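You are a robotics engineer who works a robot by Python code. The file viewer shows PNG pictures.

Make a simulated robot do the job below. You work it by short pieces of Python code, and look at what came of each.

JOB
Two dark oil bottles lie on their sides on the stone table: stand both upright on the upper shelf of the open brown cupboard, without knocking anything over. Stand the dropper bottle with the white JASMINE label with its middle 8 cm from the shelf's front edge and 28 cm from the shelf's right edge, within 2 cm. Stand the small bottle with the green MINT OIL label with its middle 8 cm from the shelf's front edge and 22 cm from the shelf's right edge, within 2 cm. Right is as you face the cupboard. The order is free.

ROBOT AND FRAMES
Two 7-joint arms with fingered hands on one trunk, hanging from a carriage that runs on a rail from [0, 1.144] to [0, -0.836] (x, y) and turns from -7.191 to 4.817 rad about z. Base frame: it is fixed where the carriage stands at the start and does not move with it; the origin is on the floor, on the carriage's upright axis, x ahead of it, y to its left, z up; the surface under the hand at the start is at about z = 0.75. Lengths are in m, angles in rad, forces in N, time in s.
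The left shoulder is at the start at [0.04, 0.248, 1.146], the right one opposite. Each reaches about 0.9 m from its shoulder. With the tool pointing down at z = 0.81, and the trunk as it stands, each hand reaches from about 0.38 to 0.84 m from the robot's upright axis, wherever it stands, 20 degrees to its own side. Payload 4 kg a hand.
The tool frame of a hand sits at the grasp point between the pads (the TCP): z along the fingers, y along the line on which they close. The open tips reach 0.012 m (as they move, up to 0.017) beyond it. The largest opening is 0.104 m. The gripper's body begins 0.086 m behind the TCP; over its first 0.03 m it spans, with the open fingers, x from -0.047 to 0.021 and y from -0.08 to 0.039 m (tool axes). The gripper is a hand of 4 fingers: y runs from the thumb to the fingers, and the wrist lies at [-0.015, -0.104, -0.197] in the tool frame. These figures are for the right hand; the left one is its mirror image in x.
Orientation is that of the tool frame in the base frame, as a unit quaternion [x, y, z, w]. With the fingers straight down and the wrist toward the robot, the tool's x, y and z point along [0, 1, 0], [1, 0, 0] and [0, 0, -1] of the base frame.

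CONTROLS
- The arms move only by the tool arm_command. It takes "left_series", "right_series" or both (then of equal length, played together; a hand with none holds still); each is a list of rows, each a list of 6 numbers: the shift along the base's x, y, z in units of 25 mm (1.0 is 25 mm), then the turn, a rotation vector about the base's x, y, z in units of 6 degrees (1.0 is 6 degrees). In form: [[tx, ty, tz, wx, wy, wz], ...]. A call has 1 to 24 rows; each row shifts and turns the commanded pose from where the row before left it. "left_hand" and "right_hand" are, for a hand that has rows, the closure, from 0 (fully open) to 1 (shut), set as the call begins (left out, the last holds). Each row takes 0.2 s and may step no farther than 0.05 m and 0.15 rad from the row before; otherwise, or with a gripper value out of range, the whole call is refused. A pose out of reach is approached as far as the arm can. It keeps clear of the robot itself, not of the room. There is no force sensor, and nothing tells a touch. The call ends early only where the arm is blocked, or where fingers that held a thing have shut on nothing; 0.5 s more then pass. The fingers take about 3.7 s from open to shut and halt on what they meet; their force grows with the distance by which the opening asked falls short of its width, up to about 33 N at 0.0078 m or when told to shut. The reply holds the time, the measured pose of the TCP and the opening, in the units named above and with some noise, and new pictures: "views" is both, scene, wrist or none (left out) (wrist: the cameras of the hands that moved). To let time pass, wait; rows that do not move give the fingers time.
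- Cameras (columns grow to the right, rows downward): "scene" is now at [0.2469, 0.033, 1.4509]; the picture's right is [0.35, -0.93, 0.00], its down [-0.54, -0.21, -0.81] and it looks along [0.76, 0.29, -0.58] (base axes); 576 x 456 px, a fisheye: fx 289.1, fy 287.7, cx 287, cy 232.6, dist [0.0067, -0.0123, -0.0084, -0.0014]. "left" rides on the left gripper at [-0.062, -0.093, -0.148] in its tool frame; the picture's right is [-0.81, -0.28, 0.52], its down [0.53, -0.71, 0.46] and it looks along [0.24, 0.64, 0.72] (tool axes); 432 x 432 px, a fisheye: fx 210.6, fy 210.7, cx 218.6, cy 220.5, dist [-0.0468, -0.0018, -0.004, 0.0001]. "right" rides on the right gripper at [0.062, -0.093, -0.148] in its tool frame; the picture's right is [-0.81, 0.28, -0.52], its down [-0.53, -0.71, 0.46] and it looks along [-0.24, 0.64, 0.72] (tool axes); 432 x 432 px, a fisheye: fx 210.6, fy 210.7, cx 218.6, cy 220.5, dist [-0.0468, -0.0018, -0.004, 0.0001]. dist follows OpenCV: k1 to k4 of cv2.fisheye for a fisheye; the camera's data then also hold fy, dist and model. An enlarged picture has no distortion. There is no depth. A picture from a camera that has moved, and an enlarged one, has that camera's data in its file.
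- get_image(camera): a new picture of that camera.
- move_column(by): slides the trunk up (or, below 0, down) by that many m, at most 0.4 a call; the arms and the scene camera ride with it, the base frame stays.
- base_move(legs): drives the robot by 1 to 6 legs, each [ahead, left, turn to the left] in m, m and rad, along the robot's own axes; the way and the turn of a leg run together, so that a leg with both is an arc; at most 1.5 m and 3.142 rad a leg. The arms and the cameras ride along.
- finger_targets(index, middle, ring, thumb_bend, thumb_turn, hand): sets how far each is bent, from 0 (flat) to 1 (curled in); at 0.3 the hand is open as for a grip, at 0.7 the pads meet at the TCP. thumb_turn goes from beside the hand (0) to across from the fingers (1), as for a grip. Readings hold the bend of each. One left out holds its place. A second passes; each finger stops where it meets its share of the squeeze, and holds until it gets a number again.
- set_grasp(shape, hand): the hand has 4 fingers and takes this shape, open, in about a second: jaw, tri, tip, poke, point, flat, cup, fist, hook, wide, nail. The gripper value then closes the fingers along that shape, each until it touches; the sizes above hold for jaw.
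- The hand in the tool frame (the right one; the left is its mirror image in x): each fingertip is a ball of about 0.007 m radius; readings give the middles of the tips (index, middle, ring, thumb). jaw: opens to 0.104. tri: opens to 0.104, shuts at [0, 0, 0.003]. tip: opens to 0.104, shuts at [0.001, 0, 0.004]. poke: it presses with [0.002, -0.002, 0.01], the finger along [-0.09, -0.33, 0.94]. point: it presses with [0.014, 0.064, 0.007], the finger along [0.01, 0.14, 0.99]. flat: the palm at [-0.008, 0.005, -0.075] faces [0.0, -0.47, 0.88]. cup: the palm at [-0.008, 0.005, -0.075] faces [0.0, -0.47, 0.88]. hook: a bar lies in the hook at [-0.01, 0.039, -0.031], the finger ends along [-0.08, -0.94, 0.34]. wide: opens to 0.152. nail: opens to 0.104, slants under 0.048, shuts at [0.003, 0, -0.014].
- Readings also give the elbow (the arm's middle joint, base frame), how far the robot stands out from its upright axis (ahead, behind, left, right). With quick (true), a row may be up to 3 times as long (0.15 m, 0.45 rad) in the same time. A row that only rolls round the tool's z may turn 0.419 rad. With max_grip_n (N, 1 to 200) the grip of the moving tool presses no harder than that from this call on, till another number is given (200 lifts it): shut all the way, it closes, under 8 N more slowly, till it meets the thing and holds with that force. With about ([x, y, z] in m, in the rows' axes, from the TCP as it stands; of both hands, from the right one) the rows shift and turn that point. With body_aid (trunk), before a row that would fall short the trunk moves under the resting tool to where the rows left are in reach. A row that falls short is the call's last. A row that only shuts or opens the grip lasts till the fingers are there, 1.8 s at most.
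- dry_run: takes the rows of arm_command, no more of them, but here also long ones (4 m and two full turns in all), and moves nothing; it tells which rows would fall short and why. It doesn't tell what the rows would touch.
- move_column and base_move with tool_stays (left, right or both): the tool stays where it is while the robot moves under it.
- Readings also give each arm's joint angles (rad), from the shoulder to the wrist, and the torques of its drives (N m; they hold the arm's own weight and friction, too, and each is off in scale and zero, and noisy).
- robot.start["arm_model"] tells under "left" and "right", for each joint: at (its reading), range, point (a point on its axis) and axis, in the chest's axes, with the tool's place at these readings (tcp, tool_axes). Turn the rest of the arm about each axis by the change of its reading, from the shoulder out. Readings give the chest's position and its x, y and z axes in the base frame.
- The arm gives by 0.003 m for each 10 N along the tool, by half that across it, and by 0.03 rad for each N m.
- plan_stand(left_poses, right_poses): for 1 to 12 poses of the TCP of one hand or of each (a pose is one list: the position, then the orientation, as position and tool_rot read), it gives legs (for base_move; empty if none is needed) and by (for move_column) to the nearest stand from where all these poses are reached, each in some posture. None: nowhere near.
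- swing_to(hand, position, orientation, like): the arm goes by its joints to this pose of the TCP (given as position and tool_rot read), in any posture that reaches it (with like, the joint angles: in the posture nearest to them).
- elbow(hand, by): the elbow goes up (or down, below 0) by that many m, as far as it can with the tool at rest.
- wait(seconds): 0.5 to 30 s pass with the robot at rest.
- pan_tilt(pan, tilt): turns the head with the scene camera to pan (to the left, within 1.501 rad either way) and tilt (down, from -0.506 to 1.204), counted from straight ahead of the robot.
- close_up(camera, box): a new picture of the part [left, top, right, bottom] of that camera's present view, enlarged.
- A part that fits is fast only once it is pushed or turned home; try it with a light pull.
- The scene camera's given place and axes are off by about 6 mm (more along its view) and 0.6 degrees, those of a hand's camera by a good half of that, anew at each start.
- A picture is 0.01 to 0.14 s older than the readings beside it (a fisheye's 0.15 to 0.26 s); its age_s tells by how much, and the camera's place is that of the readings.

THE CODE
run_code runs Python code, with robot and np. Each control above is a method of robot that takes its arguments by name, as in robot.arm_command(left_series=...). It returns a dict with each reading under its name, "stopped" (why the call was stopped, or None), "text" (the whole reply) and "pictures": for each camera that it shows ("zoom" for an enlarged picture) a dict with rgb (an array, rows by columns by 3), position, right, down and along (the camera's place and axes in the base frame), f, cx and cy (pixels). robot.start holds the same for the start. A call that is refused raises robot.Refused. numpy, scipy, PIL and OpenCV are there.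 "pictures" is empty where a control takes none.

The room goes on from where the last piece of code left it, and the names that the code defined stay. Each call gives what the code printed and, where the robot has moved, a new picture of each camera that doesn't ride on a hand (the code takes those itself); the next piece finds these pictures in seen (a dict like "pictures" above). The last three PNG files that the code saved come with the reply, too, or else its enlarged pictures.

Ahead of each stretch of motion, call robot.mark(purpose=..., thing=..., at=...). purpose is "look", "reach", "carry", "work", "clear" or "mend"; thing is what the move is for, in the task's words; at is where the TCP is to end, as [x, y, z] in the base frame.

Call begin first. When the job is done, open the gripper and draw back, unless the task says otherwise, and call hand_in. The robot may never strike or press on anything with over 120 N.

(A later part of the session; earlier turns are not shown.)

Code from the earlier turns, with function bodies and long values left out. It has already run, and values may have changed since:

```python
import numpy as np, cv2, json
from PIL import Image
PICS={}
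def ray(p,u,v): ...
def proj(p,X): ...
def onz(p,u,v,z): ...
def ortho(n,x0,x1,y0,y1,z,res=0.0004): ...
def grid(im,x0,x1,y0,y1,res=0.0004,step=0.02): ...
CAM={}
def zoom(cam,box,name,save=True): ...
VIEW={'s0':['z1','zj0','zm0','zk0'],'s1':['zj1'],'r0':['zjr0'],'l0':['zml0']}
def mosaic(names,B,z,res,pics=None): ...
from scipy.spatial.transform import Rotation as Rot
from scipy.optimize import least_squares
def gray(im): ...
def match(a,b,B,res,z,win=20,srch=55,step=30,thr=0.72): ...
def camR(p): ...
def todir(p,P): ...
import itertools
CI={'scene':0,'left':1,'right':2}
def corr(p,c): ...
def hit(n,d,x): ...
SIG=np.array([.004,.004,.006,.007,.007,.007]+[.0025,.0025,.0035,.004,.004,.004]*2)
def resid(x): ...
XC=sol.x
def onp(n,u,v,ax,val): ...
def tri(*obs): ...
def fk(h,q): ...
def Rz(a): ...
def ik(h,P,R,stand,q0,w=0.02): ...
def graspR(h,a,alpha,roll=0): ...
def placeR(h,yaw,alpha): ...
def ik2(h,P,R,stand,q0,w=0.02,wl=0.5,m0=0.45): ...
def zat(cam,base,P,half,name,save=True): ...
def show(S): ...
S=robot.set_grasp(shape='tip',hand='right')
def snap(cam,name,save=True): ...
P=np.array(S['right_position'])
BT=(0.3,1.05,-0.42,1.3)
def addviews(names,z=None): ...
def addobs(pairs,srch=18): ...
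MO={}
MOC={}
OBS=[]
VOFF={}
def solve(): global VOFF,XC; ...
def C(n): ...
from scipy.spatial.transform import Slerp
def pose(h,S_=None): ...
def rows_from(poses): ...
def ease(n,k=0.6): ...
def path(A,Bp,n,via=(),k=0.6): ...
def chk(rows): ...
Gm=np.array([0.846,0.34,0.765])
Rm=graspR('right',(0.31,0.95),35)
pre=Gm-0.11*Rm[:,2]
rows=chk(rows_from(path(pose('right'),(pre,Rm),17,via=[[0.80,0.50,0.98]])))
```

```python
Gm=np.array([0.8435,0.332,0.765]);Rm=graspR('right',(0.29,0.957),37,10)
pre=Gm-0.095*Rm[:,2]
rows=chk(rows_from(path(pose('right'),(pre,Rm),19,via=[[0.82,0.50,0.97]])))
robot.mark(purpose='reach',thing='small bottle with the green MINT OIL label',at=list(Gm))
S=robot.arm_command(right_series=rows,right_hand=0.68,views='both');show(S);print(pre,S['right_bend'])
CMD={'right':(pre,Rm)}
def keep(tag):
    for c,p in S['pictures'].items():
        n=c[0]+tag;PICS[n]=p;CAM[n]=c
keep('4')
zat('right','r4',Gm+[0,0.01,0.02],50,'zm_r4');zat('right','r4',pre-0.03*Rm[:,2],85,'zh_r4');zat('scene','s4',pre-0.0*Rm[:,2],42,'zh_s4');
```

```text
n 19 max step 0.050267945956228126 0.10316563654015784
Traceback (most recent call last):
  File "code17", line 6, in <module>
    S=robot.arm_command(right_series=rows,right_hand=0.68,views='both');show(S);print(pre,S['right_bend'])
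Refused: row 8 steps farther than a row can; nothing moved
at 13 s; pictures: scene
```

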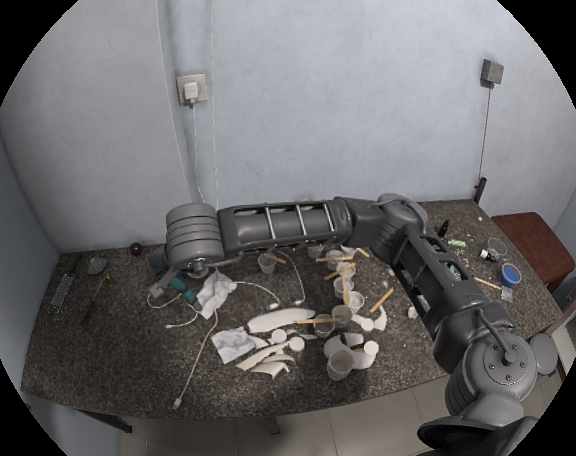

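```python
rows=chk(rows_from(path(pose('right'),(pre,Rm),21,via=[[0.82,0.50,0.97]])))
S=robot.arm_command(right_series=rows,right_hand=0.68,views='both');show(S);print(pre,S['right_bend'])
CMD={'right':(pre,Rm)}
def keep(tag):
    for c,p in S['pictures'].items():
        n=c[0]+tag;PICS[n]=p;CAM[n]=c
keep('4')
zat('right','r4',Gm+[0,0.01,0.02],50,'zm_r4');zat('right','r4',pre-0.03*Rm[:,2],85,'zh_r4');zat('scene','s4',pre-0.0*Rm[:,2],42,'zh_s4');
```

```text
n 21 max step 0.04560958994100505 0.0933692482823761
stopped None
time_s 18.1
left_position [0.1954, 1.1249, 0.9584]
left_tool_rot [0.368, 0.93, 0.001, 0.001]
left_finger_gap 0.1037
left_fingertips [[-0.0064, 0.0581, 0.0028], [0.0109, 0.0596, 0.0044], [0.0271, 0.0595, -0.0002], [-0.0007, -0.059, 0.0009]]
left_joint angles [0.983, 0.99, -0.838, 1.941, 0.899, -1.417, 0.763]
right_position [0.8718, 0.3817, 0.8399]
right_tool_rot [0.74, 0.587, -0.305, 0.121]
right_finger_gap 0.0316
right_fingertips [[-0.0003, 0.0237, 0.0037], [-0.0093, -0.004, -0.0475], [-0.0252, -0.007, -0.0564], [-0.0004, -0.0251, 0.003]]
right_joint angles [1.213, 0.998, -1.311, 0.778, -2.419, 1.508, -2.457]
robot x, y, heading [-0.0003, 0.5171, 0.815]
chest position [-0.0005, 0.518, 1.1475]
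[0.8727 0.3829 0.8397] [0.57, 0.93, 0.95, 0.58, 1.0]
zm_r4 3.45 times; it has an f, cx and cy of its own (432, 432, 3)
zh_r4 2.05 times; it has an f, cx and cy of its own (432, 432, 3)
zh_s4 6.56 times; it has an f, cx and cy of its own (576, 576, 3)
at 18 s; pictures: scene, zm_r4.png, zh_r4.png, zh_s4.png
```

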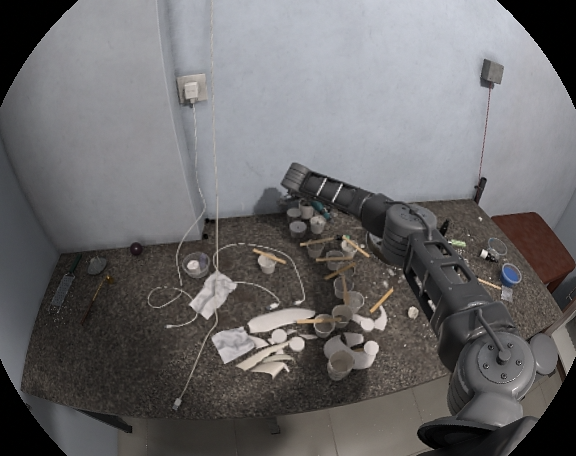

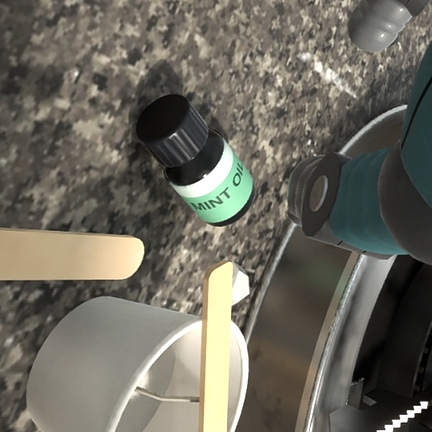

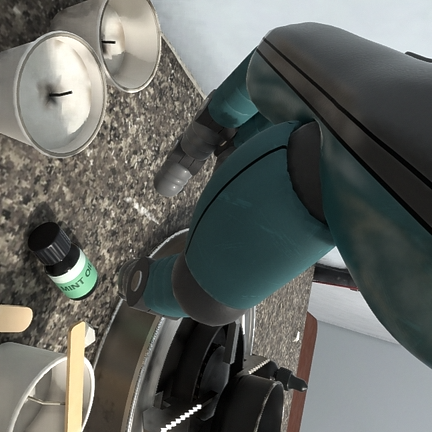

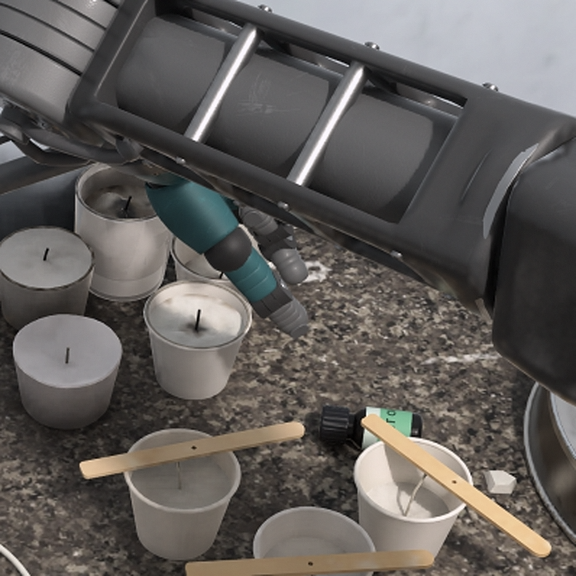

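```python
snap('right','r4',False);snap('scene','s4',False)
VIEW['s4']=['zh_s4'];VIEW['r4']=['zm_r4']
for i,Q in enumerate([[0.92,0.32,.753],[0.84,0.46,.753],[0.72,0.52,.753]]):
    zat('right','r4',Q,45,'r4_%d'%i,False);VIEW['r4'].append('r4_%d'%i)
for i,Q in enumerate([[0.8,0.56,.753]]):
    zat('scene','s4',Q,40,'s4_%d'%i,False);VIEW['s4'].append('s4_%d'%i)
addviews(['s4','r4']);addobs([(a,b) for a in ['s0','s2','l0','s3'] for b in ['s4','r4']]+[('s4','r4')]);solve()
print(PICS['r4']['position'],pose('right')[0]+pose('right')[1]@[0.062,-0.093,-0.148])
zat('scene','s4',pre-0.025*Rm[:,2],18,'zh_s4b');zat('right','r4',pre-0.015*Rm[:,2],50,'zh_r4b');zat('scene','s4',[0.84,0.35,0.775],18,'zm_s4');
```

```text
s0 s4 27 [ 0.006   0.0008 -0.0043]
s0 r4 17 [ 0.0068  0.006  -0.0043]
s2 s4 27 [ 0.0063  0.0008 -0.0043]
s2 r4 24 [ 0.0071  0.0061 -0.0043]
l0 s4 24 [ 0.006   0.0006 -0.0043]
l0 r4 26 [ 0.0067  0.0059 -0.0043]
s3 s4 65 [ 0.0056 -0.0035 -0.0043]
s3 r4 8 [ 0.0068  0.0001 -0.0043]
s4 r4 27 [0.0009 0.0052 0.    ]
[[-0.0003  0.0037 -0.0128 -0.0061  0.0068  0.0059]
 [ 0.0017  0.0031  0.0039  0.0033  0.003   0.0001]
 [-0.0018  0.0009  0.0025  0.0041 -0.0003  0.0016]] 0.7490503335341514 sd z 0.0008102040383918379
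l0 [0.     0.0001 0.0001 0.0002 0.0002 0.    ]
r0 [-0.0001  0.0003  0.0001  0.      0.0001 -0.0004]
r3 [-0.0002 -0.0005 -0.0003  0.0005 -0.0009  0.0003]
r4 [ 0.0002  0.0002  0.0002 -0.0003  0.0009  0.0002]
s0 [ 0.0002 -0.0002 -0.0002 -0.0008 -0.0003  0.0003]
s1 [-0.0003 -0.     -0.0003  0.0002 -0.0008 -0.002 ]
s2 [ 0.0001 -0.0003 -0.0002 -0.0004  0.0002  0.0012]
s3 [ 0.0002  0.0006  0.0008  0.0007  0.0005 -0.0001]
s4 [-0.0002 -0.0001 -0.0002  0.0001  0.0006  0.0007]
[0.8384 0.5374 0.9352] [0.8376 0.5367 0.9359]
zh_s4b 7.43 times; it has an f, cx and cy of its own (576, 576, 3)
zh_r4b 3.95 times; it has an f, cx and cy of its own (432, 432, 3)
zm_s4 7.43 times; it has an f, cx and cy of its own (576, 576, 3)
at 18 s; pictures: zh_s4b.png, zh_r4b.png, zm_s4.png
```

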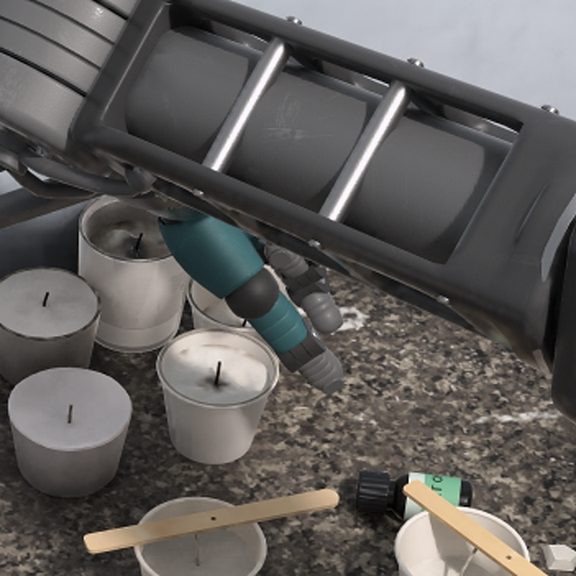

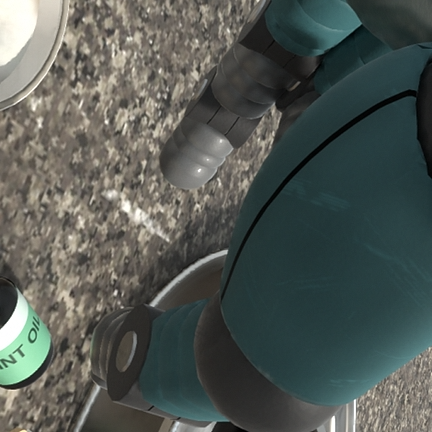

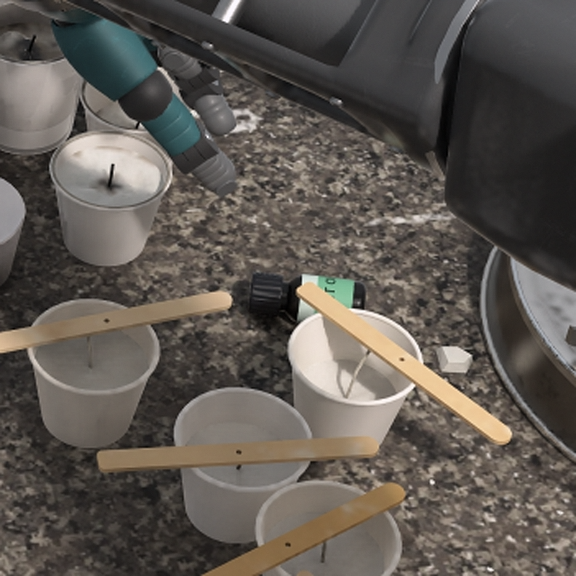

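```python
P4,R4=pose('right')
def T4(X):return R4.T@(X-P4)
for nm,ob in [('thumb IP',[('zh_s4b',305,356),('zh_r4b',134,369)]),('thumb MP',[('zh_s4b',252,291),('zh_r4b',277,355)]),('index tip',[('zh_s4b',327,318),('zh_r4b',188,163)]),('index DIP',[('zh_s4b',313,297),('zh_r4b',223,117)]),('index PIP',[('zh_s4b',287,258),('zh_r4b',277,57)])]:
    X,e=tri(*ob);print(nm,T4(X),e)
for i in [0,3]:
    X=P4+R4@S['right_fingertips'][i];print(proj(C('zh_s4b'),X),proj(C('zh_r4b'),X))
def onplane(n,u,v,p0,nn):
    o,d=ray(C(n),u,v);return o+d*((p0-o)@nn)/(d@nn)
for nm,uv in [('thumb IP',(134,369)),('thumb MP',(277,355)),('itip',(188,163)),('DIP',(223,117)),('PIP',(277,57)),('prox',(320,0))]:
    print(nm,T4(onplane('zh_r4b',*uv,P4+R4[:,0]*0.002,R4[:,0])))
print('A end',tri(('zm0',271,226),('zm_s4',301,286),('zm_r4',221,262)))
print('A hole',tri(('zm0',283,324),('zm_s4',402,359)))
print('B end',tri(('zm_s4',232,299),('zm_r4',144,258)))
print('cap top',tri(('zm_s4',252,293),('zm_r4',162,118)))
print('base',tri(('zm0',368,276),('zml0',224,212),('zmr0',267,347),('zm_s4',366,299)))
Bq=(0.79,0.89,0.28,0.38)
Image.fromarray(np.hstack([grid(ortho(C(n),*Bq,0.7605,0.0002),*Bq,0.0002,0.01) for n in ['zm0','zm_s4','zm_r4']])).save('o2.png')
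Bq=(0.74,0.96,0.26,0.50)
Image.fromarray(np.hstack([grid(ortho(C(n),*Bq,0.795),*Bq) for n in ['zm0','zh_s4','zh_r4']])).save('o1.png')
```

```text
thumb IP [ 0.0016 -0.0334 -0.0084] [0.0016, 0.0016]
thumb MP [ 0.0009 -0.0401 -0.05  ] [0.0003, 0.0003]
index tip [-0.0004  0.0222  0.0057] [0.0002, 0.0002]
index DIP [ 0.0005  0.0298 -0.0045] [0.0014, 0.0014]
index PIP [ 0.0018  0.0348 -0.0252] [0.0015, 0.0015]
[324.3075 313.4957] [194.7296 154.3308]
[321.9157 367.647 ] [134.7866 343.7219]
thumb IP [ 0.002  -0.0335 -0.0059]
thumb MP [ 0.002  -0.041  -0.0512]
itip [0.002  0.018  0.0005]
DIP [ 0.002   0.026  -0.0105]
PIP [ 0.002   0.0335 -0.0281]
prox [ 0.002   0.0427 -0.0402]
A end (array([0.8208, 0.35  , 0.7941]), [0.0001, 0.0003, 0.0002])
A hole (array([0.771 , 0.3211, 0.7951]), [0.0, 0.0])
B end (array([0.8174, 0.3815, 0.7939]), [0.0004, 0.0004])
cap top (array([0.8538, 0.3586, 0.7585]), [0.0001, 0.0001])
base (array([0.8367, 0.3117, 0.7612]), [0.0011, 0.0029, 0.0015, 0.0029])
at 18 s; pictures: o2.png, o1.png
```

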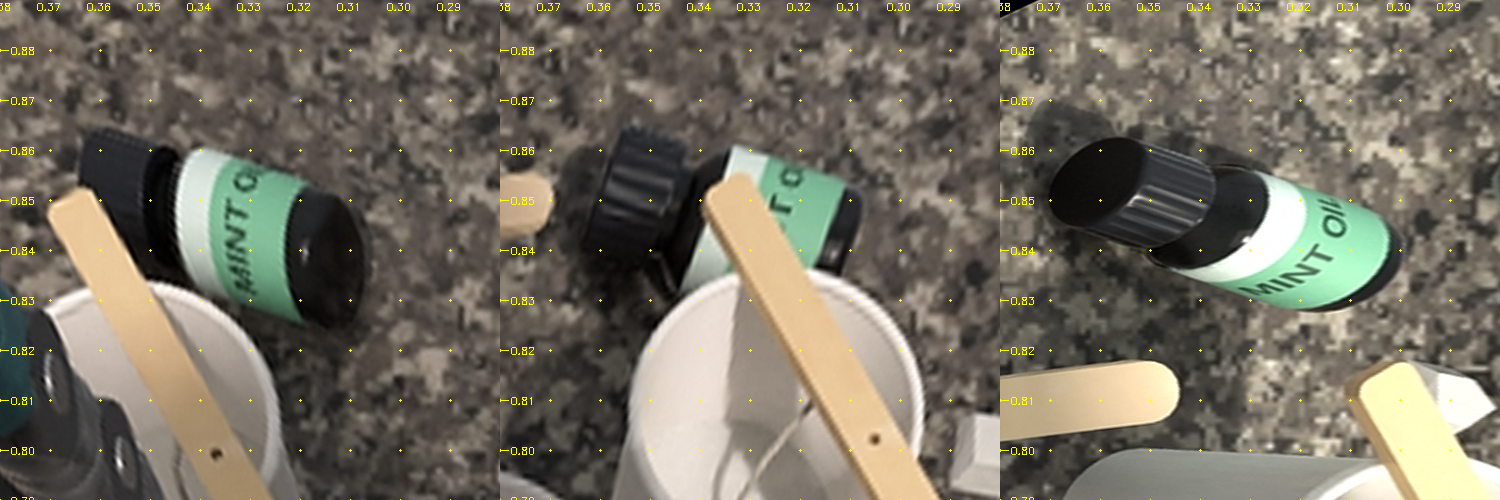

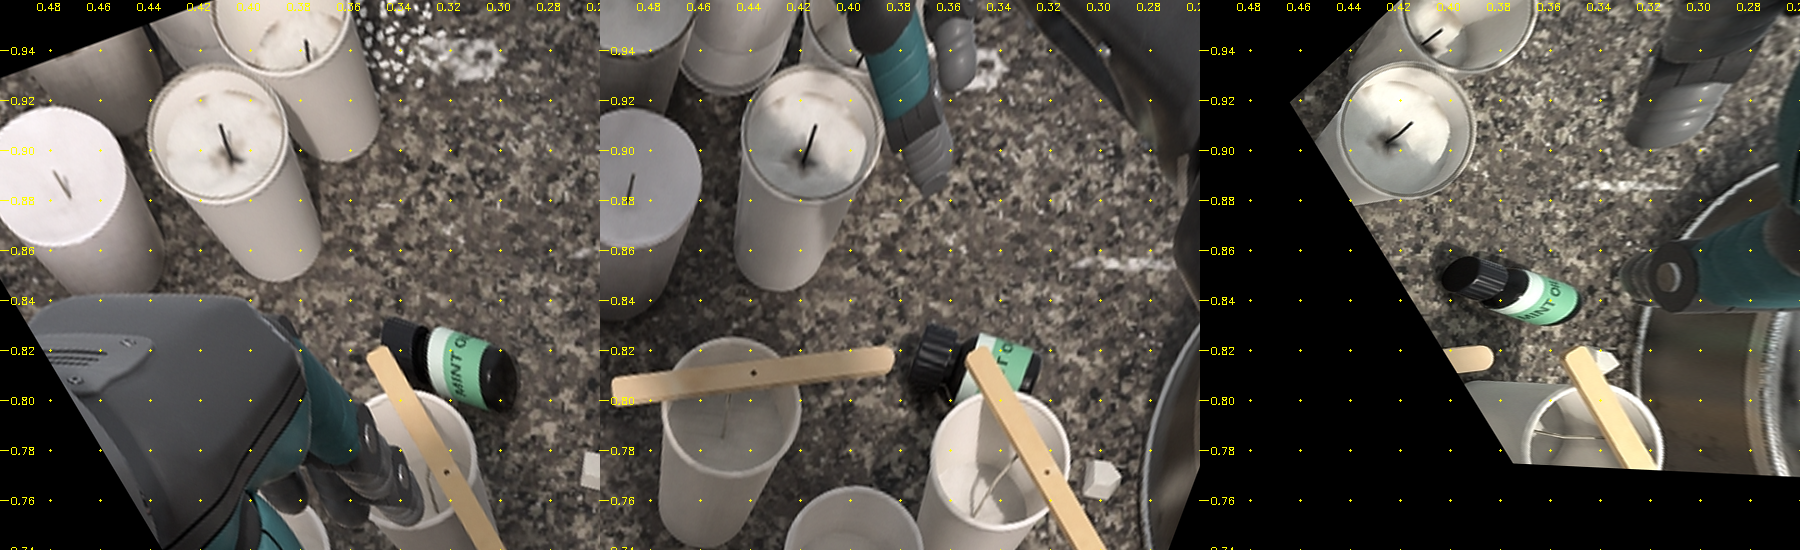

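```python
p3=C('r3');Rc=np.array([[-0.81,0.28,-0.52],[-0.53,-0.71,0.46],[-0.24,0.64,0.72]]).T
RC=R4.T@camR(C('r4'));PC=T4(C('r4')['position']);print(PC)
def toolcam(n):
    p=dict(PICS[n]);p['position']=PC;p['right'],p['down'],p['along']=RC.T;return p
def side(n,x=0.0,res=0.00025):
    p=toolcam(n);q=dict(p);M=np.array([[0,0,-1],[0,1,0],[1,0,0.]])
    for k in ['position','right','down','along']:q[k]=M@p[k]
    Bq=(-0.02,0.11,-0.08,0.08);return grid(ortho(q,*Bq,x,res),*Bq,res,0.01)
Image.fromarray(np.hstack([side('r3'),side('zh_r4')])).save('o1.png')
```

```text
[ 0.0631 -0.0919 -0.1448]
at 18 s; pictures: o1.png
```

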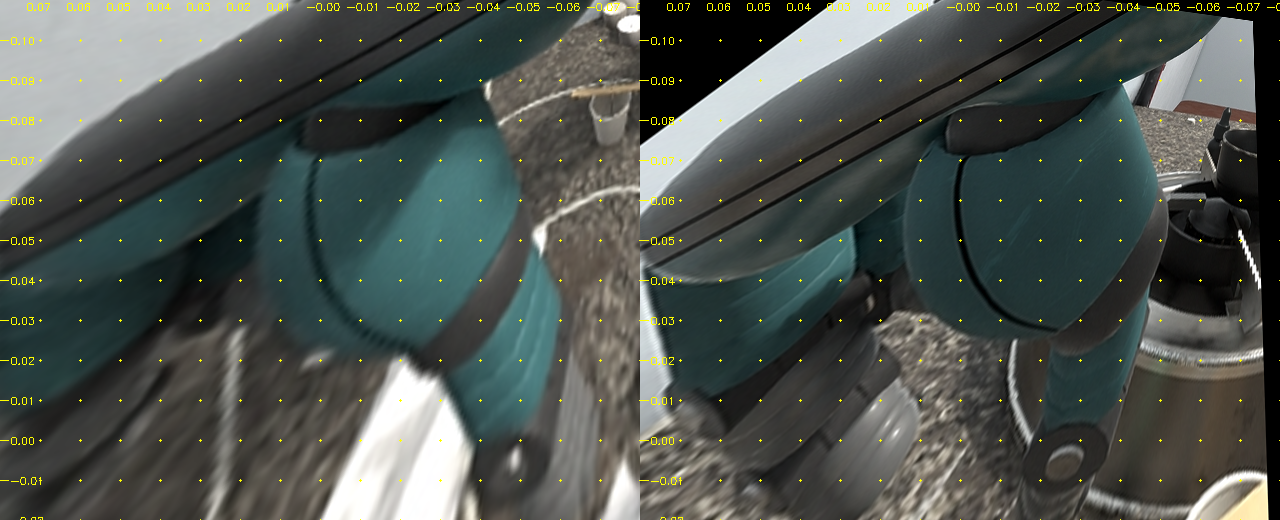

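```python
def onx(n,u,v,x):
    o,d=ray(toolcam(n),u,v);return o+d*(x-o[0])/d[0]
P3=np.array([0.524,0.7969,0.9923]);R3=camR(C('r3'))@RC.T;P3=C('r3')['position']-R3@PC
X,e=tri(('zh_s3',446,415),('r3',199.7,311.5));print('IP pin open',R3.T@(X-P3),e)
print('IP pin .032',onx('zh_r4b',128,351,0.009),onx('zh_r4b',128,351,0.008))
PL,RL=pose('left',robot.start)
for nm,ob in [('DIP pin',[('zm0',240,314),('zml0',178,195)]),('PIP pin',[('zm0',229,281),('zml0',120,146)])]:
    X,e=tri(*ob);print(nm,RL.T@(X-PL),e)
    for x in [-0.013,-0.016,-0.019]:print('   ',RL.T@(onplane(*ob[0],PL+RL[:,0]*x,RL[:,0])-PL),RL.T@(onplane(*ob[1],PL+RL[:,0]*x,RL[:,0])-PL))
def handmodel(w,h='right',rest=True):
    # w: half distance between the tips' middles
    t=(w-0.0244)/(0.0585-0.0244)
    L=lambda a,b:np.array(a)*(1-t)+np.array(b)*t
    th=[L([0,-0.025,0.003,.0078],[0,-0.059,0.002,.0078]),L([0,-0.039,-0.017,.0092],[0,-0.056,-0.021,.0092]),L([0.001,-0.0405,-0.05,.0115],[0.001,-0.042,-0.05,.0115]),np.array([0.002,-0.034,-0.075,.016]),np.array([0.0,-0.03,-0.095,.017])]
    ix=[L([0,0.0237,0.0037,.0072],[0.001,0.058,0.002,.0072]),L([0.001,0.0315,-0.010,.0078],[0.003,0.056,-0.014,.0078]),L([0.003,0.036,-0.031,.009],[0.005,0.048,-0.035,.009]),np.array([0.009,0.024,-0.072,.012])]
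    ch=[th,ix]
    if rest:
        for x,dz in [(-0.009,0),(-0.026,-0.003)]:
            ch.append([np.array(v) for v in [[x,0.024,-0.072+dz,.011],[x,0.016,-0.028+dz,.009],[x,-0.006,-0.031+dz,.008],[x,-0.005,-0.047+dz,.007]]])
        ch.append([np.array([-0.032,0.02,-0.075,.015]),np.array([-0.032,-0.04,-0.11,.015])])
        ch.append([np.array([0.009,0.02,-0.075,.013]),np.array([0.004,-0.05,-0.115,.017])])
        ch.append([np.array([-0.015,-0.06,-0.138,.04]),np.array([-0.015,-0.104,-0.197,.055])])
        ch.append([np.array([0.065,-0.099,-0.155,.02]),np.array([0.03,-0.09,-0.165,.015])])
    out=[]
    for c in ch:
        for a,b in zip(c[:-1],c[1:]):
            n=max(2,int(np.linalg.norm(a[:3]-b[:3])/0.003))
            out+=[a+(b-a)*k for k in np.linspace(0,1,n)]
    out=np.array(out)
    if h=='left':out[:,0]*=-1
    return out
def overlay(n,P,R,M,extra=()):
    p=C(n);im=p['rgb'].copy();mask=np.zeros(im.shape[:2],np.uint8)
    U=np.random.RandomState(0).randn(150,3);U/=np.linalg.norm(U,axis=1,keepdims=True)
    for m in M:
        X=(P+R@m[:3]+U*m[3]-p['position'])@camR(p)
        if X[:,2].min()<0.01:continue
        uv=np.stack([p['cx']+p['f']*X[:,0]/X[:,2],p['cy']+p['f']*X[:,1]/X[:,2]],1)
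        cv2.fillConvexPoly(mask,cv2.convexHull(uv.round().astype(np.int32)),255)
    cs,_=cv2.findContours(mask,cv2.RETR_LIST,cv2.CHAIN_APPROX_NONE);cv2.drawContours(im,cs,-1,(255,255,0),1)
    for X in extra:
        u,v=proj(p,X)
        if abs(u)<5000 and abs(v)<5000:cv2.circle(im,(int(round(u)),int(round(v))),0,(255,0,0),-1)
    return im
def ring(c,r,ax=(0,0,1),n=60):
    ax=np.array(ax,float);ax/=np.linalg.norm(ax);u=np.cross(ax,[0.3,0.2,0.9]);u/=np.linalg.norm(u);v=np.cross(ax,u)
    t=np.linspace(0,2*np.pi,n,endpoint=False);return np.array(c)+r*(np.outer(np.cos(t),u)+np.outer(np.sin(t),v))
def stick(e,f):
    e=np.array(e);d=np.array(f)-e;d/=np.linalg.norm(d);nn=np.cross(d,[0,0,1]);o=[]
    for dz in [0,-0.002]:
        o+=[e+nn*k+[0,0,dz] for k in np.linspace(-.005,.005,5)]
        o+=[e+nn*k+d*s+[0,0,dz] for k in [-.005,.005] for s in np.linspace(0,0.11,50)]
    return np.array(o)
OM=np.vstack([stick([0.8208,0.350,0.795],[0.771,0.3211,0.795]),stick([0.8174,0.3815,0.795],[0.803,0.496,0.795]),ring([0.779,0.341,0.793],0.0275),ring([0.799,0.448,0.793],0.0275),ring([0.909,0.415,0.793],0.0275),ring([0.959,0.393,0.793],0.0275),ring([0.90,0.489,0.785],0.028)])
def cat(ims,name):
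    H=max(i.shape[0] for i in ims);Image.fromarray(np.hstack([cv2.resize(i,(int(i.shape[1]*H/i.shape[0]),H),interpolation=cv2.INTER_CUBIC) for i in ims])).save(name)
M=handmodel(0.0244,rest=False)
cat([overlay('zh_s4b',P4,R4,M,OM),overlay('zh_r4',P4,R4,M,OM),overlay('zh_s3',P3,R3,handmodel(0.0585,rest=False))],'o1.png')
P0,R0=pose('right',robot.start)
cat([overlay('zj0',P0,R0,handmodel(0.0585,rest=False)),overlay('zm2',PL,RL,handmodel(0.0585,'left',rest=False)),overlay('zml0',PL,RL,handmodel(0.0585,'left',rest=False))],'o2.png')
```

```text
IP pin open [-0.0003 -0.0481  0.0031] [0.0014, 0.0014]
IP pin .032 [ 0.009  -0.0359 -0.0171] [ 0.008  -0.0349 -0.0147]
DIP pin [-0.014   0.0522 -0.0112] [0.0004, 0.0004]
    [-0.013   0.0535 -0.0099] [-0.013   0.0561 -0.0073]
    [-0.016   0.0484 -0.0163] [-0.016   0.0467 -0.0158]
    [-0.019   0.0432 -0.0227] [-0.019   0.0372 -0.0243]
PIP pin [-0.0157  0.0447 -0.0337] [0.0001, 0.0001]
    [-0.013   0.0491 -0.0285] [-0.013   0.0535 -0.0267]
    [-0.016   0.044  -0.0346] [-0.016   0.0442 -0.034 ]
    [-0.019   0.0389 -0.0407] [-0.019   0.0349 -0.0413]
at 18 s; pictures: o1.png, o2.png
```

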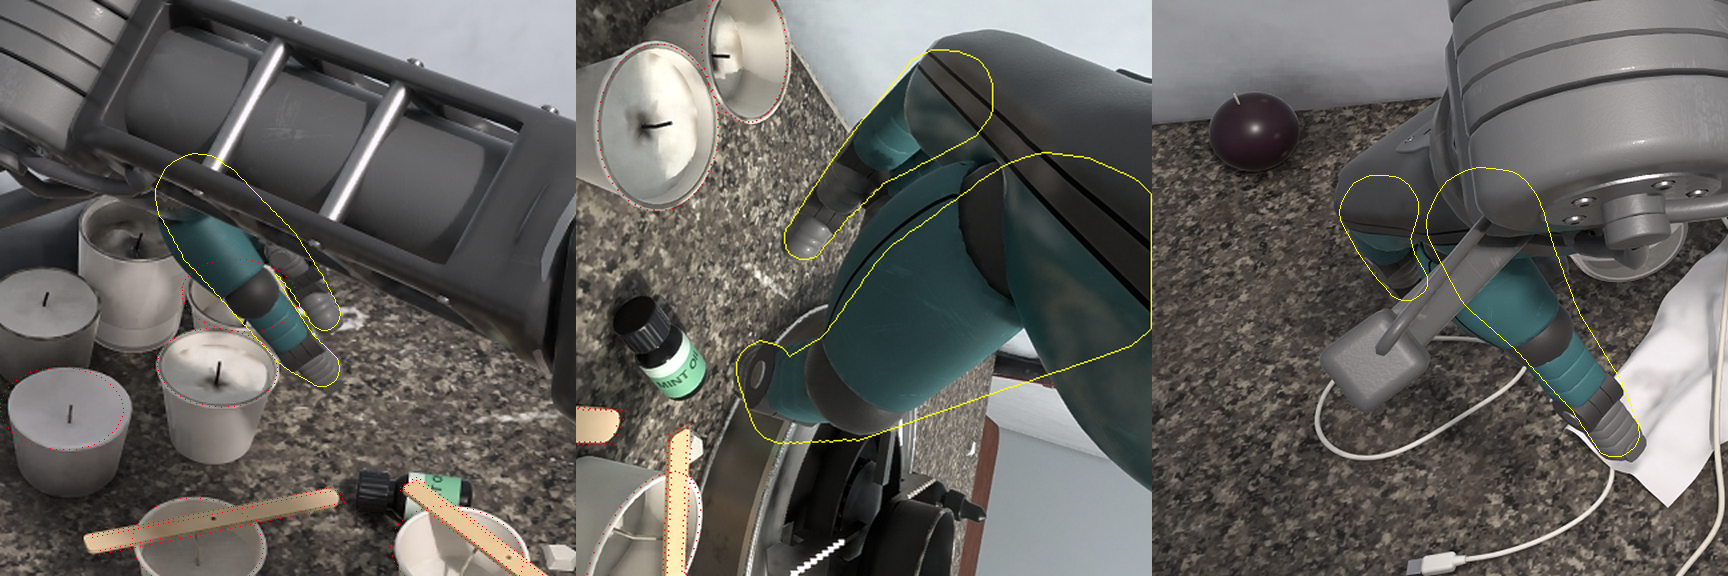

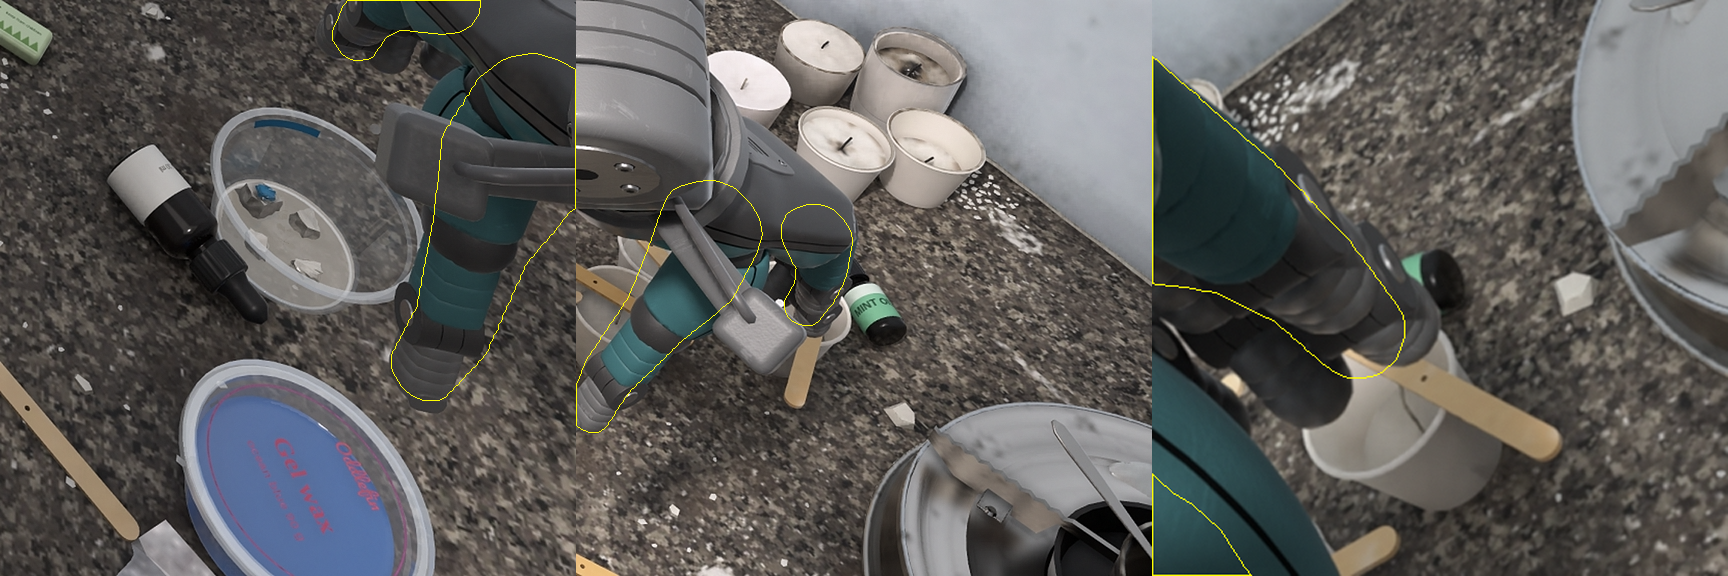

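```python
def handmodel(w,h='right',rest=True):
    t=(w-0.0244)/(0.0585-0.0244)
    L=lambda a,b:np.array(a)*(1-t)+np.array(b)*t
    th=[L([0,-0.025,0.003,.0075],[0,-0.059,0.002,.0075]),L([0.001,-0.036,-0.016,.0092],[0.001,-0.054,-0.016,.0092]),L([0.003,-0.039,-0.049,.011],[0.003,-0.040,-0.047,.011]),np.array([0.005,-0.031,-0.072,.016]),np.array([0.003,-0.03,-0.095,.017])]
    ix=[L([0,0.0237,0.0037,.0072],[0.001,0.058,0.002,.0072]),L([0.001,0.0295,-0.009,.008],[0.002,0.0525,-0.0112,.008]),L([0.003,0.034,-0.031,.009],[0.004,0.045,-0.0337,.009]),np.array([0.009,0.024,-0.072,.012])]
    ch=[th,ix]
    if rest:
        for x,dz in [(-0.009,0),(-0.026,-0.003)]:
            ch.append([np.array(v) for v in [[x,0.024,-0.072+dz,.011],[x,0.016,-0.028+dz,.009],[x,-0.006,-0.031+dz,.008],[x,-0.005,-0.047+dz,.007]]])
        ch.append([np.array([-0.032,0.02,-0.075,.015]),np.array([-0.032,-0.04,-0.11,.015])])
        ch.append([np.array([0.009,0.02,-0.075,.013]),np.array([0.004,-0.05,-0.115,.017])])
        ch.append([np.array([-0.015,-0.06,-0.138,.04]),np.array([-0.015,-0.104,-0.197,.055])])
        ch.append([np.array([0.065,-0.099,-0.155,.02]),np.array([0.03,-0.09,-0.165,.015])])
    out=[]
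    for c in ch:
        for a,b in zip(c[:-1],c[1:]):
            n=max(2,int(np.linalg.norm(a[:3]-b[:3])/0.003))
            out+=[a+(b-a)*k for k in np.linspace(0,1,n)]
    out=np.array(out)
    if h=='left':out[:,0]*=-1
    return out
from scipy.spatial import cKDTree
KM=cKDTree(OM);ZT=0.7495
def clear(K,P,R,M):
    X=P+M[:,:3]@R.T;d,i=K.query(X);d=d-M[:,3];j=d.argmin();return d[j],K.data[i[j]]
def tabclear(P,R,M,z=ZT):return ((P+M[:,:3]@R.T)[:,2]-M[:,3]).min()-z
bm=np.array([0.8385,0.3125,0.7608]);am=np.array([0.0153,0.0461,0]);am/=np.linalg.norm(am);nm_=np.array([am[1],-am[0],0])
res=[]
for w0 in [0.0244,0.028,0.033]:
  M0=handmodel(w0);M1=handmodel(0.0185)
  for roll in [0,5,10,15]:
    best=[]
    for al in [25,30,35,40,45,50]:
      for s in [0.018,0.022,0.025]:
        for yaw in [0,-8]:
          R=Rz(np.radians(yaw))@graspR('right',am,al,roll)
          mid=bm+am*s+nm_*(w0-0.0185-0.0015)
          P=mid-R@[0,-0.0006,0.0034]
          tc=tabclear(P,R,M0);dz=max(0,0.0015-tc);P=P+[0,0,dz]
          c=min(clear(KM,P,R,M0)[0],clear(KM,P,R,M1)[0])
          best.append((round(c,4),al,s,yaw,round(dz,4),clear(KM,P,R,M0)[1].round(3)))
    best.sort(key=lambda b:-b[0]);print(w0,roll,[[float(x) for x in b[:5]] for b in best[:3]],[b for b in best if b[3]==0][0])
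```

```text
0.0244 0 [[0.0026, 25.0, 0.025, -8.0, 0.0], [0.0017, 30.0, 0.022, -8.0, 0.0], [0.001, 35.0, 0.018, -8.0, 0.0]] (np.float64(0.0008), 30, 0.025, 0, 0, array([0.818, 0.354, 0.793]))
0.0244 5 [[0.0039, 30.0, 0.025, -8.0, 0.0], [0.0032, 35.0, 0.022, -8.0, 0.0], [0.0028, 40.0, 0.018, -8.0, 0.0]] (np.float64(0.0009), 35, 0.025, 0, 0, array([0.822, 0.382, 0.795]))
0.0244 10 [[0.0048, 40.0, 0.025, -8.0, 0.0018], [0.0044, 35.0, 0.025, -8.0, 0.0019], [0.0044, 45.0, 0.022, -8.0, 0.0018]] (np.float64(0.0021), 40, 0.025, 0, np.float64(0.0018), array([0.818, 0.354, 0.793]))
0.0244 15 [[0.0051, 45.0, 0.025, -8.0, 0.0039], [0.0042, 40.0, 0.025, -8.0, 0.0039], [0.0036, 45.0, 0.022, -8.0, 0.0039]] (np.float64(0.0012), 45, 0.025, 0, np.float64(0.0039), array([0.905, 0.388, 0.793]))
0.028 0 [[0.0037, 30.0, 0.022, -8.0, 0.0], [0.0035, 25.0, 0.025, -8.0, 0.0], [0.0034, 35.0, 0.018, -8.0, 0.0]] (np.float64(0.0012), 30, 0.025, 0, 0, array([0.818, 0.354, 0.793]))
0.028 5 [[0.0052, 30.0, 0.025, -8.0, 0.0], [0.0051, 35.0, 0.022, -8.0, 0.0], [0.0048, 35.0, 0.025, -8.0, 0.0]] (np.float64(0.0028), 35, 0.025, 0, 0, array([0.818, 0.354, 0.793]))
0.028 10 [[0.0065, 40.0, 0.025, -8.0, 0.0024], [0.0062, 45.0, 0.022, -8.0, 0.0024], [0.0057, 45.0, 0.025, -8.0, 0.0024]] (np.float64(0.0025), 40, 0.025, 0, np.float64(0.0024), array([0.818, 0.354, 0.793]))
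0.028 15 [[0.0062, 45.0, 0.025, -8.0, 0.0048], [0.0051, 40.0, 0.025, -8.0, 0.0048], [0.0041, 45.0, 0.022, -8.0, 0.0048]] (np.float64(0.0018), 45, 0.025, 0, np.float64(0.0048), array([0.82 , 0.352, 0.793]))
0.033 0 [[0.0063, 40.0, 0.018, -8.0, 0.0], [0.0062, 45.0, 0.018, -8.0, 0.0], [0.0061, 30.0, 0.025, -8.0, 0.0]] (np.float64(0.0027), 35, 0.025, 0, 0, array([0.822, 0.382, 0.795]))
0.033 5 [[0.0085, 35.0, 0.025, -8.0, 0.0003], [0.0085, 40.0, 0.022, -8.0, 0.0003], [0.0081, 40.0, 0.025, -8.0, 0.0003]] (np.float64(0.0048), 40, 0.025, 0, np.float64(0.0003), array([0.822, 0.382, 0.795]))
0.033 10 [[0.0074, 40.0, 0.025, -8.0, 0.0032], [0.0074, 45.0, 0.025, -8.0, 0.0032], [0.0069, 45.0, 0.022, -8.0, 0.0032]] (np.float64(0.0038), 45, 0.025, 0, np.float64(0.0032), array([0.908, 0.388, 0.793]))
0.033 15 [[0.0068, 45.0, 0.025, -8.0, 0.006], [0.0059, 40.0, 0.025, -8.0, 0.006], [0.0049, 35.0, 0.025, -8.0, 0.006]] (np.float64(0.0026), 45, 0.025, 0, np.float64(0.006), array([0.821, 0.35 , 0.793]))
at 18 s; pictures: none, as the robot has not moved
```

```python
def botclear(P,R,M,b,a,segs):
    X=P+M[:,:3]@R.T-b;s=X@a;r=np.linalg.norm(X-np.outer(s,a),axis=1);out=1
    for s0,s1,rr in segs:
        ds=np.maximum(np.maximum(s0-s,s-s1),0);dr=np.maximum(r-rr,0);out=min(out,(np.hypot(ds,dr)-M[:,3]).min())
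    return out
SEGM=[(0,0.032,0.0115),(0.036,0.049,0.009)]
Rg=Rz(np.radians(-7))@graspR('right',am,38,5)
Pg=bm+am*0.0215+nm_*0.012-Rg@[0,-0.0006,0.0034]+[0,0,0.0005]
M0=handmodel(0.033)
print(Pg,clear(KM,Pg,Rg,M0),tabclear(Pg,Rg,M0),botclear(Pg,Rg,M0,bm,am,SEGM))
P5=Pg-0.022*Rg[:,2]
pp=path(CMD['right'],(P5,Rg),8)
for P,R in pp+path((P5,Rg),(Pg,Rg),4):print(P,round(clear(KM,P,R,M0)[0],4),round(botclear(P,R,M0,bm,am,SEGM),4))
```

```text
[0.8583 0.3307 0.7639] (np.float64(0.006291505429252534), array([0.8183, 0.3543, 0.793 ])) 0.0016745630018816238 0.0018759130181222675
[0.8727 0.3829 0.8397] 0.0344 0.0708
[0.8723 0.3806 0.8364] 0.0326 0.0675
[0.8716 0.3766 0.8307] 0.0304 0.0622
[0.8705 0.3704 0.8217] 0.0261 0.0526
[0.8691 0.3626 0.8105] 0.0173 0.0399
[0.8677 0.3547 0.7992] 0.0127 0.028
[0.8666 0.3485 0.7902] 0.0096 0.0192
[0.8659 0.3446 0.7846] 0.0084 0.0135
[0.8655 0.3423 0.7812] 0.0088 0.0099
[0.8655 0.3423 0.7812] 0.0088 0.0099
[0.8644 0.3405 0.7785] 0.0087 0.0076
[0.8619 0.3365 0.7726] 0.0068 0.0037
[0.8594 0.3325 0.7666] 0.0062 0.0021
[0.8583 0.3307 0.7639] 0.0063 0.0019
at 18 s; pictures: none, as the robot has not moved
```

```python
def go(h,Bp,n,via=(),hand=None,views='both',k=0.6,**kw):
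    global S
    rows=chk(rows_from(path(CMD[h],Bp,n,via,k)))
    a={h+'_series':rows}
    if hand is not None:a[h+'_hand']=hand
    if views:a['views']=views
    S=robot.arm_command(**a,**kw);CMD[h]=(np.array(Bp[0]),Bp[1])
    P,R=pose(h);print('stopped',S['stopped'],'t',S['time_s'],'pos',P,'err',P-Bp[0],np.degrees(Rot.from_matrix(R@Bp[1].T).as_rotvec()).round(2),'gap',S[h+'_finger_gap'],S[h+'_fingertips'],S[h+'_joint angles'])
go('right',(P5,Rg),8,hand=0.51);keep('5')
zat('scene','s5',Pg+[0,0.02,0.02],18,'zs5',False);zat('right','r5',Pg,45,'zr5',False)
cat([PICS['zs5']['rgb'],PICS['zr5']['rgb']],'o1.png')
BM=np.vstack([ring(bm+am*s,r,am) for s,r in [(0,0.0115),(0.03,0.0115),(0.049,0.009)]])
ft=S['right_fingertips'];M=handmodel((ft[0][1]-ft[3][1])/2,rest=False)
cat([overlay(n,*pose('right'),M,np.vstack([OM,BM])) for n in ['zs5','zr5']],'o2.png')
```

```text
n 8 max step 0.013788780916059524 0.032925339234995674
stopped None t 20.2 pos [0.8653 0.3413 0.7797] err [-0.0002 -0.001  -0.0015] [ 0.12  0.21 -0.11] gap 0.0501 [[-0.0003, 0.0327, 0.0044], [-0.0093, -0.004, -0.0475], [-0.0252, -0.007, -0.0564], [0.0001, -0.0343, 0.0032]] [1.108, 0.955, -1.337, 0.648, -2.436, 1.435, -2.285]
at 20 s; pictures: scene, o1.png, o2.png
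```

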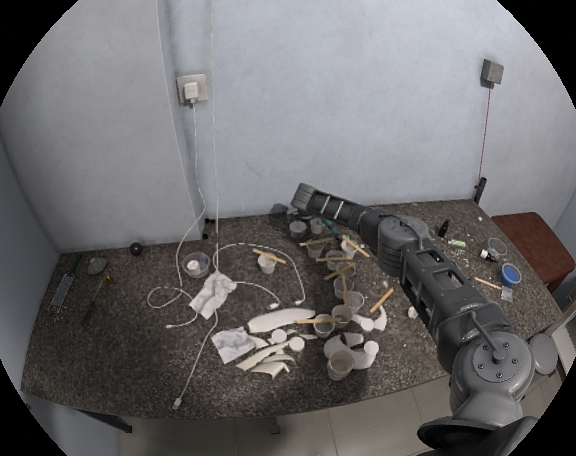

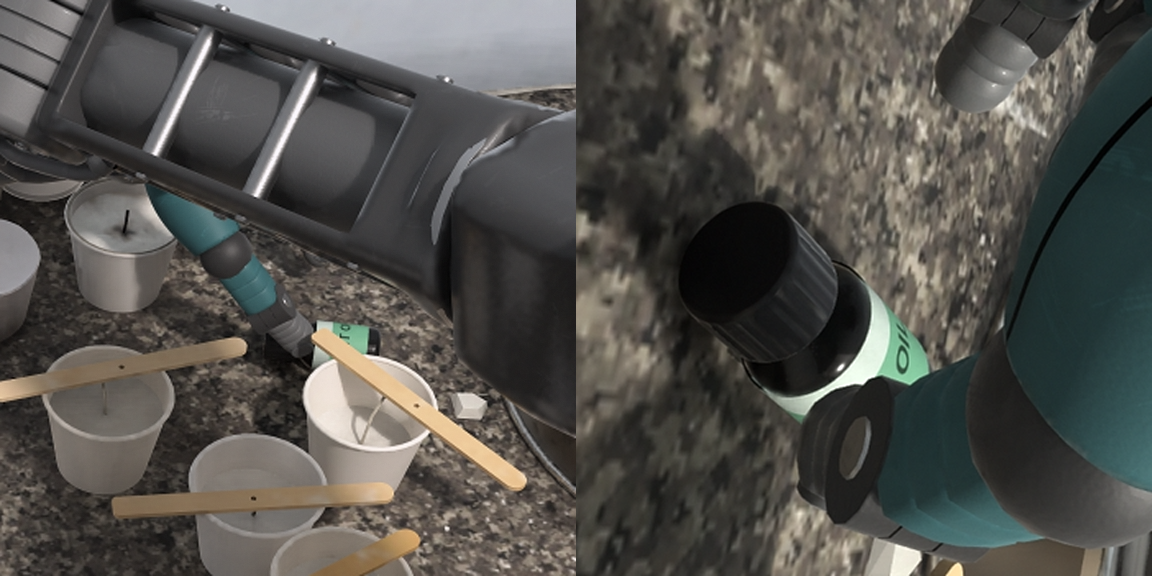

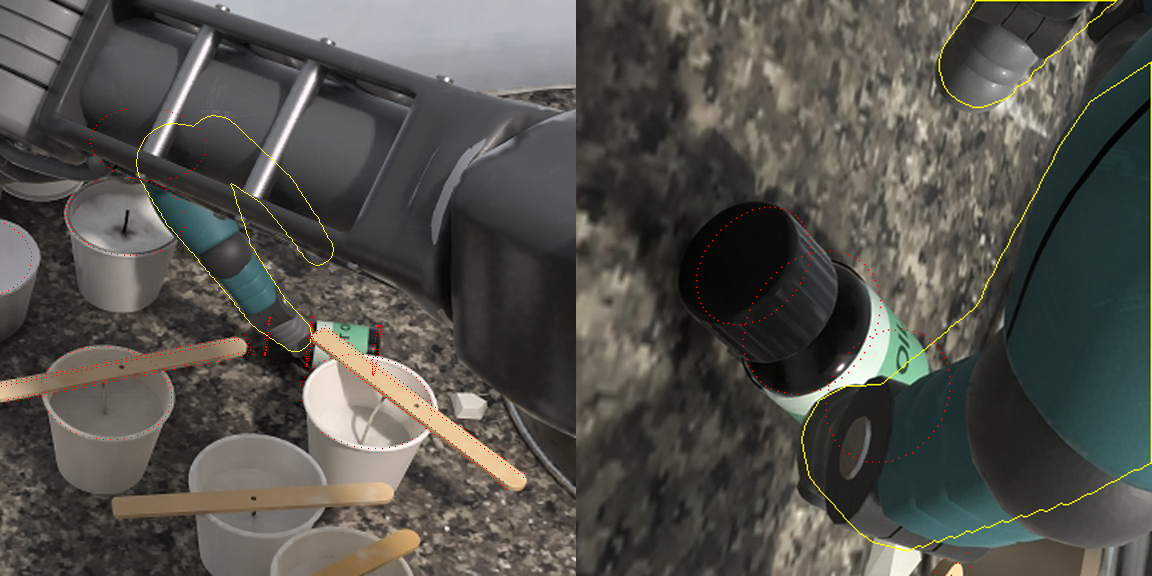

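```python
go('right',(Pg+[0,0.0006,0.0008],Rg),4,views=None)
S=robot.arm_command(right_series=[[0]*6]*3,right_hand=1.0,max_grip_n=12,views='both');show(S);keep('6')
zat('scene','s6',Pg+[0,0.02,0.02],18,'zs6',False);zat('right','r6',Pg,45,'zr6',False)
cat([PICS['zs6']['rgb'],PICS['zr6']['rgb']],'o1.png')
```

```text
n 4 max step 0.0072755356422880835 0.0
stopped None t 21.3 pos [0.8587 0.3309 0.764 ] err [ 0.0004 -0.0004 -0.0007] [0.07 0.25 0.22] gap 0.0499 [[-0.0003, 0.0327, 0.0044], [-0.0093, -0.004, -0.0475], [-0.0252, -0.007, -0.0564], [0.0001, -0.0343, 0.0032]] [1.065, 0.988, -1.339, 0.695, -2.424, 1.417, -2.25]
stopped None
time_s 23.7
left_position [0.1954, 1.125, 0.9584]
left_tool_rot [0.368, 0.93, 0.001, 0.001]
left_finger_gap 0.1037
left_fingertips [[-0.0064, 0.0581, 0.0028], [0.0109, 0.0596, 0.0044], [0.0271, 0.0595, -0.0002], [-0.0007, -0.059, 0.0009]]
left_joint angles [0.983, 0.99, -0.838, 1.941, 0.899, -1.417, 0.763]
right_position [0.8569, 0.3303, 0.7631]
right_tool_rot [0.79, 0.517, -0.298, 0.137]
right_finger_gap 0.0175
right_fingertips [[0.0013, 0.0136, 0.0043], [-0.0083, -0.0034, -0.0537], [-0.025, -0.0076, -0.0632], [0.0, -0.0167, 0.0025]]
right_joint angles [1.065, 0.988, -1.339, 0.695, -2.423, 1.417, -2.251]
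robot x, y, heading [-0.0003, 0.5171, 0.815]
chest position [-0.0005, 0.5181, 1.1475]
at 24 s; pictures: scene, o1.png
```

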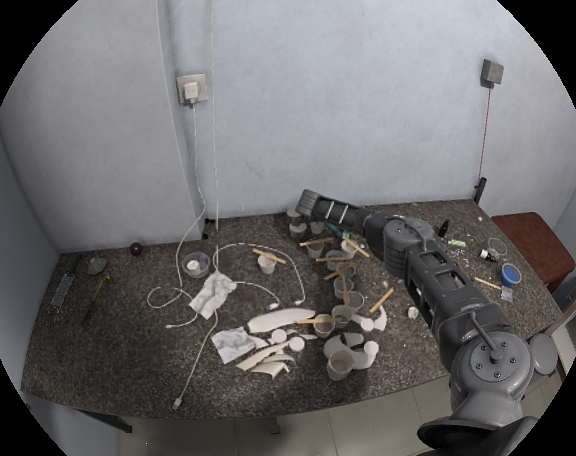

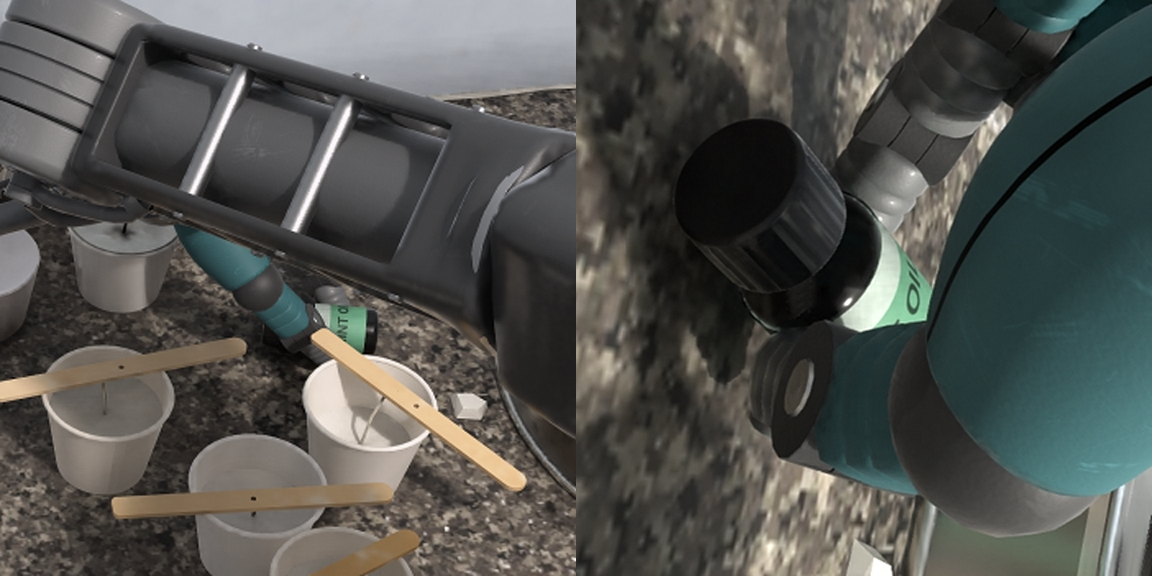

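```python
P6,R6=pose('right');ft=np.array(S['right_fingertips'])
print(P6+R6@ft[0],P6+R6@ft[3])
ct=onp('zr6',(738-576)*0.75,181*0.75,2,0.7595);print('cap top',ct)
def crop(n,c,half,sc,im=None):
    im=PICS[n]['rgb'] if im is None else im
    return cv2.resize(im[c[1]-half:c[1]+half,c[0]-half:c[0]+half],None,fx=sc,fy=sc,interpolation=cv2.INTER_CUBIC)
Bq=(0.80,0.90,0.28,0.38)
gam=lambda im,g=0.6:(255*(im/255.)**g).astype(np.uint8)
Image.fromarray(np.hstack([grid(gam(ortho(C(n),*Bq,0.7605,0.0002)),*Bq,0.0002,0.01) for n in ['zs6','zr6']])).save('o2.png')
```

```text
[0.8681 0.3232 0.7577] [0.8411 0.3361 0.7627]
cap top [0.8641 0.36   0.7595]
at 24 s; pictures: o2.png
```

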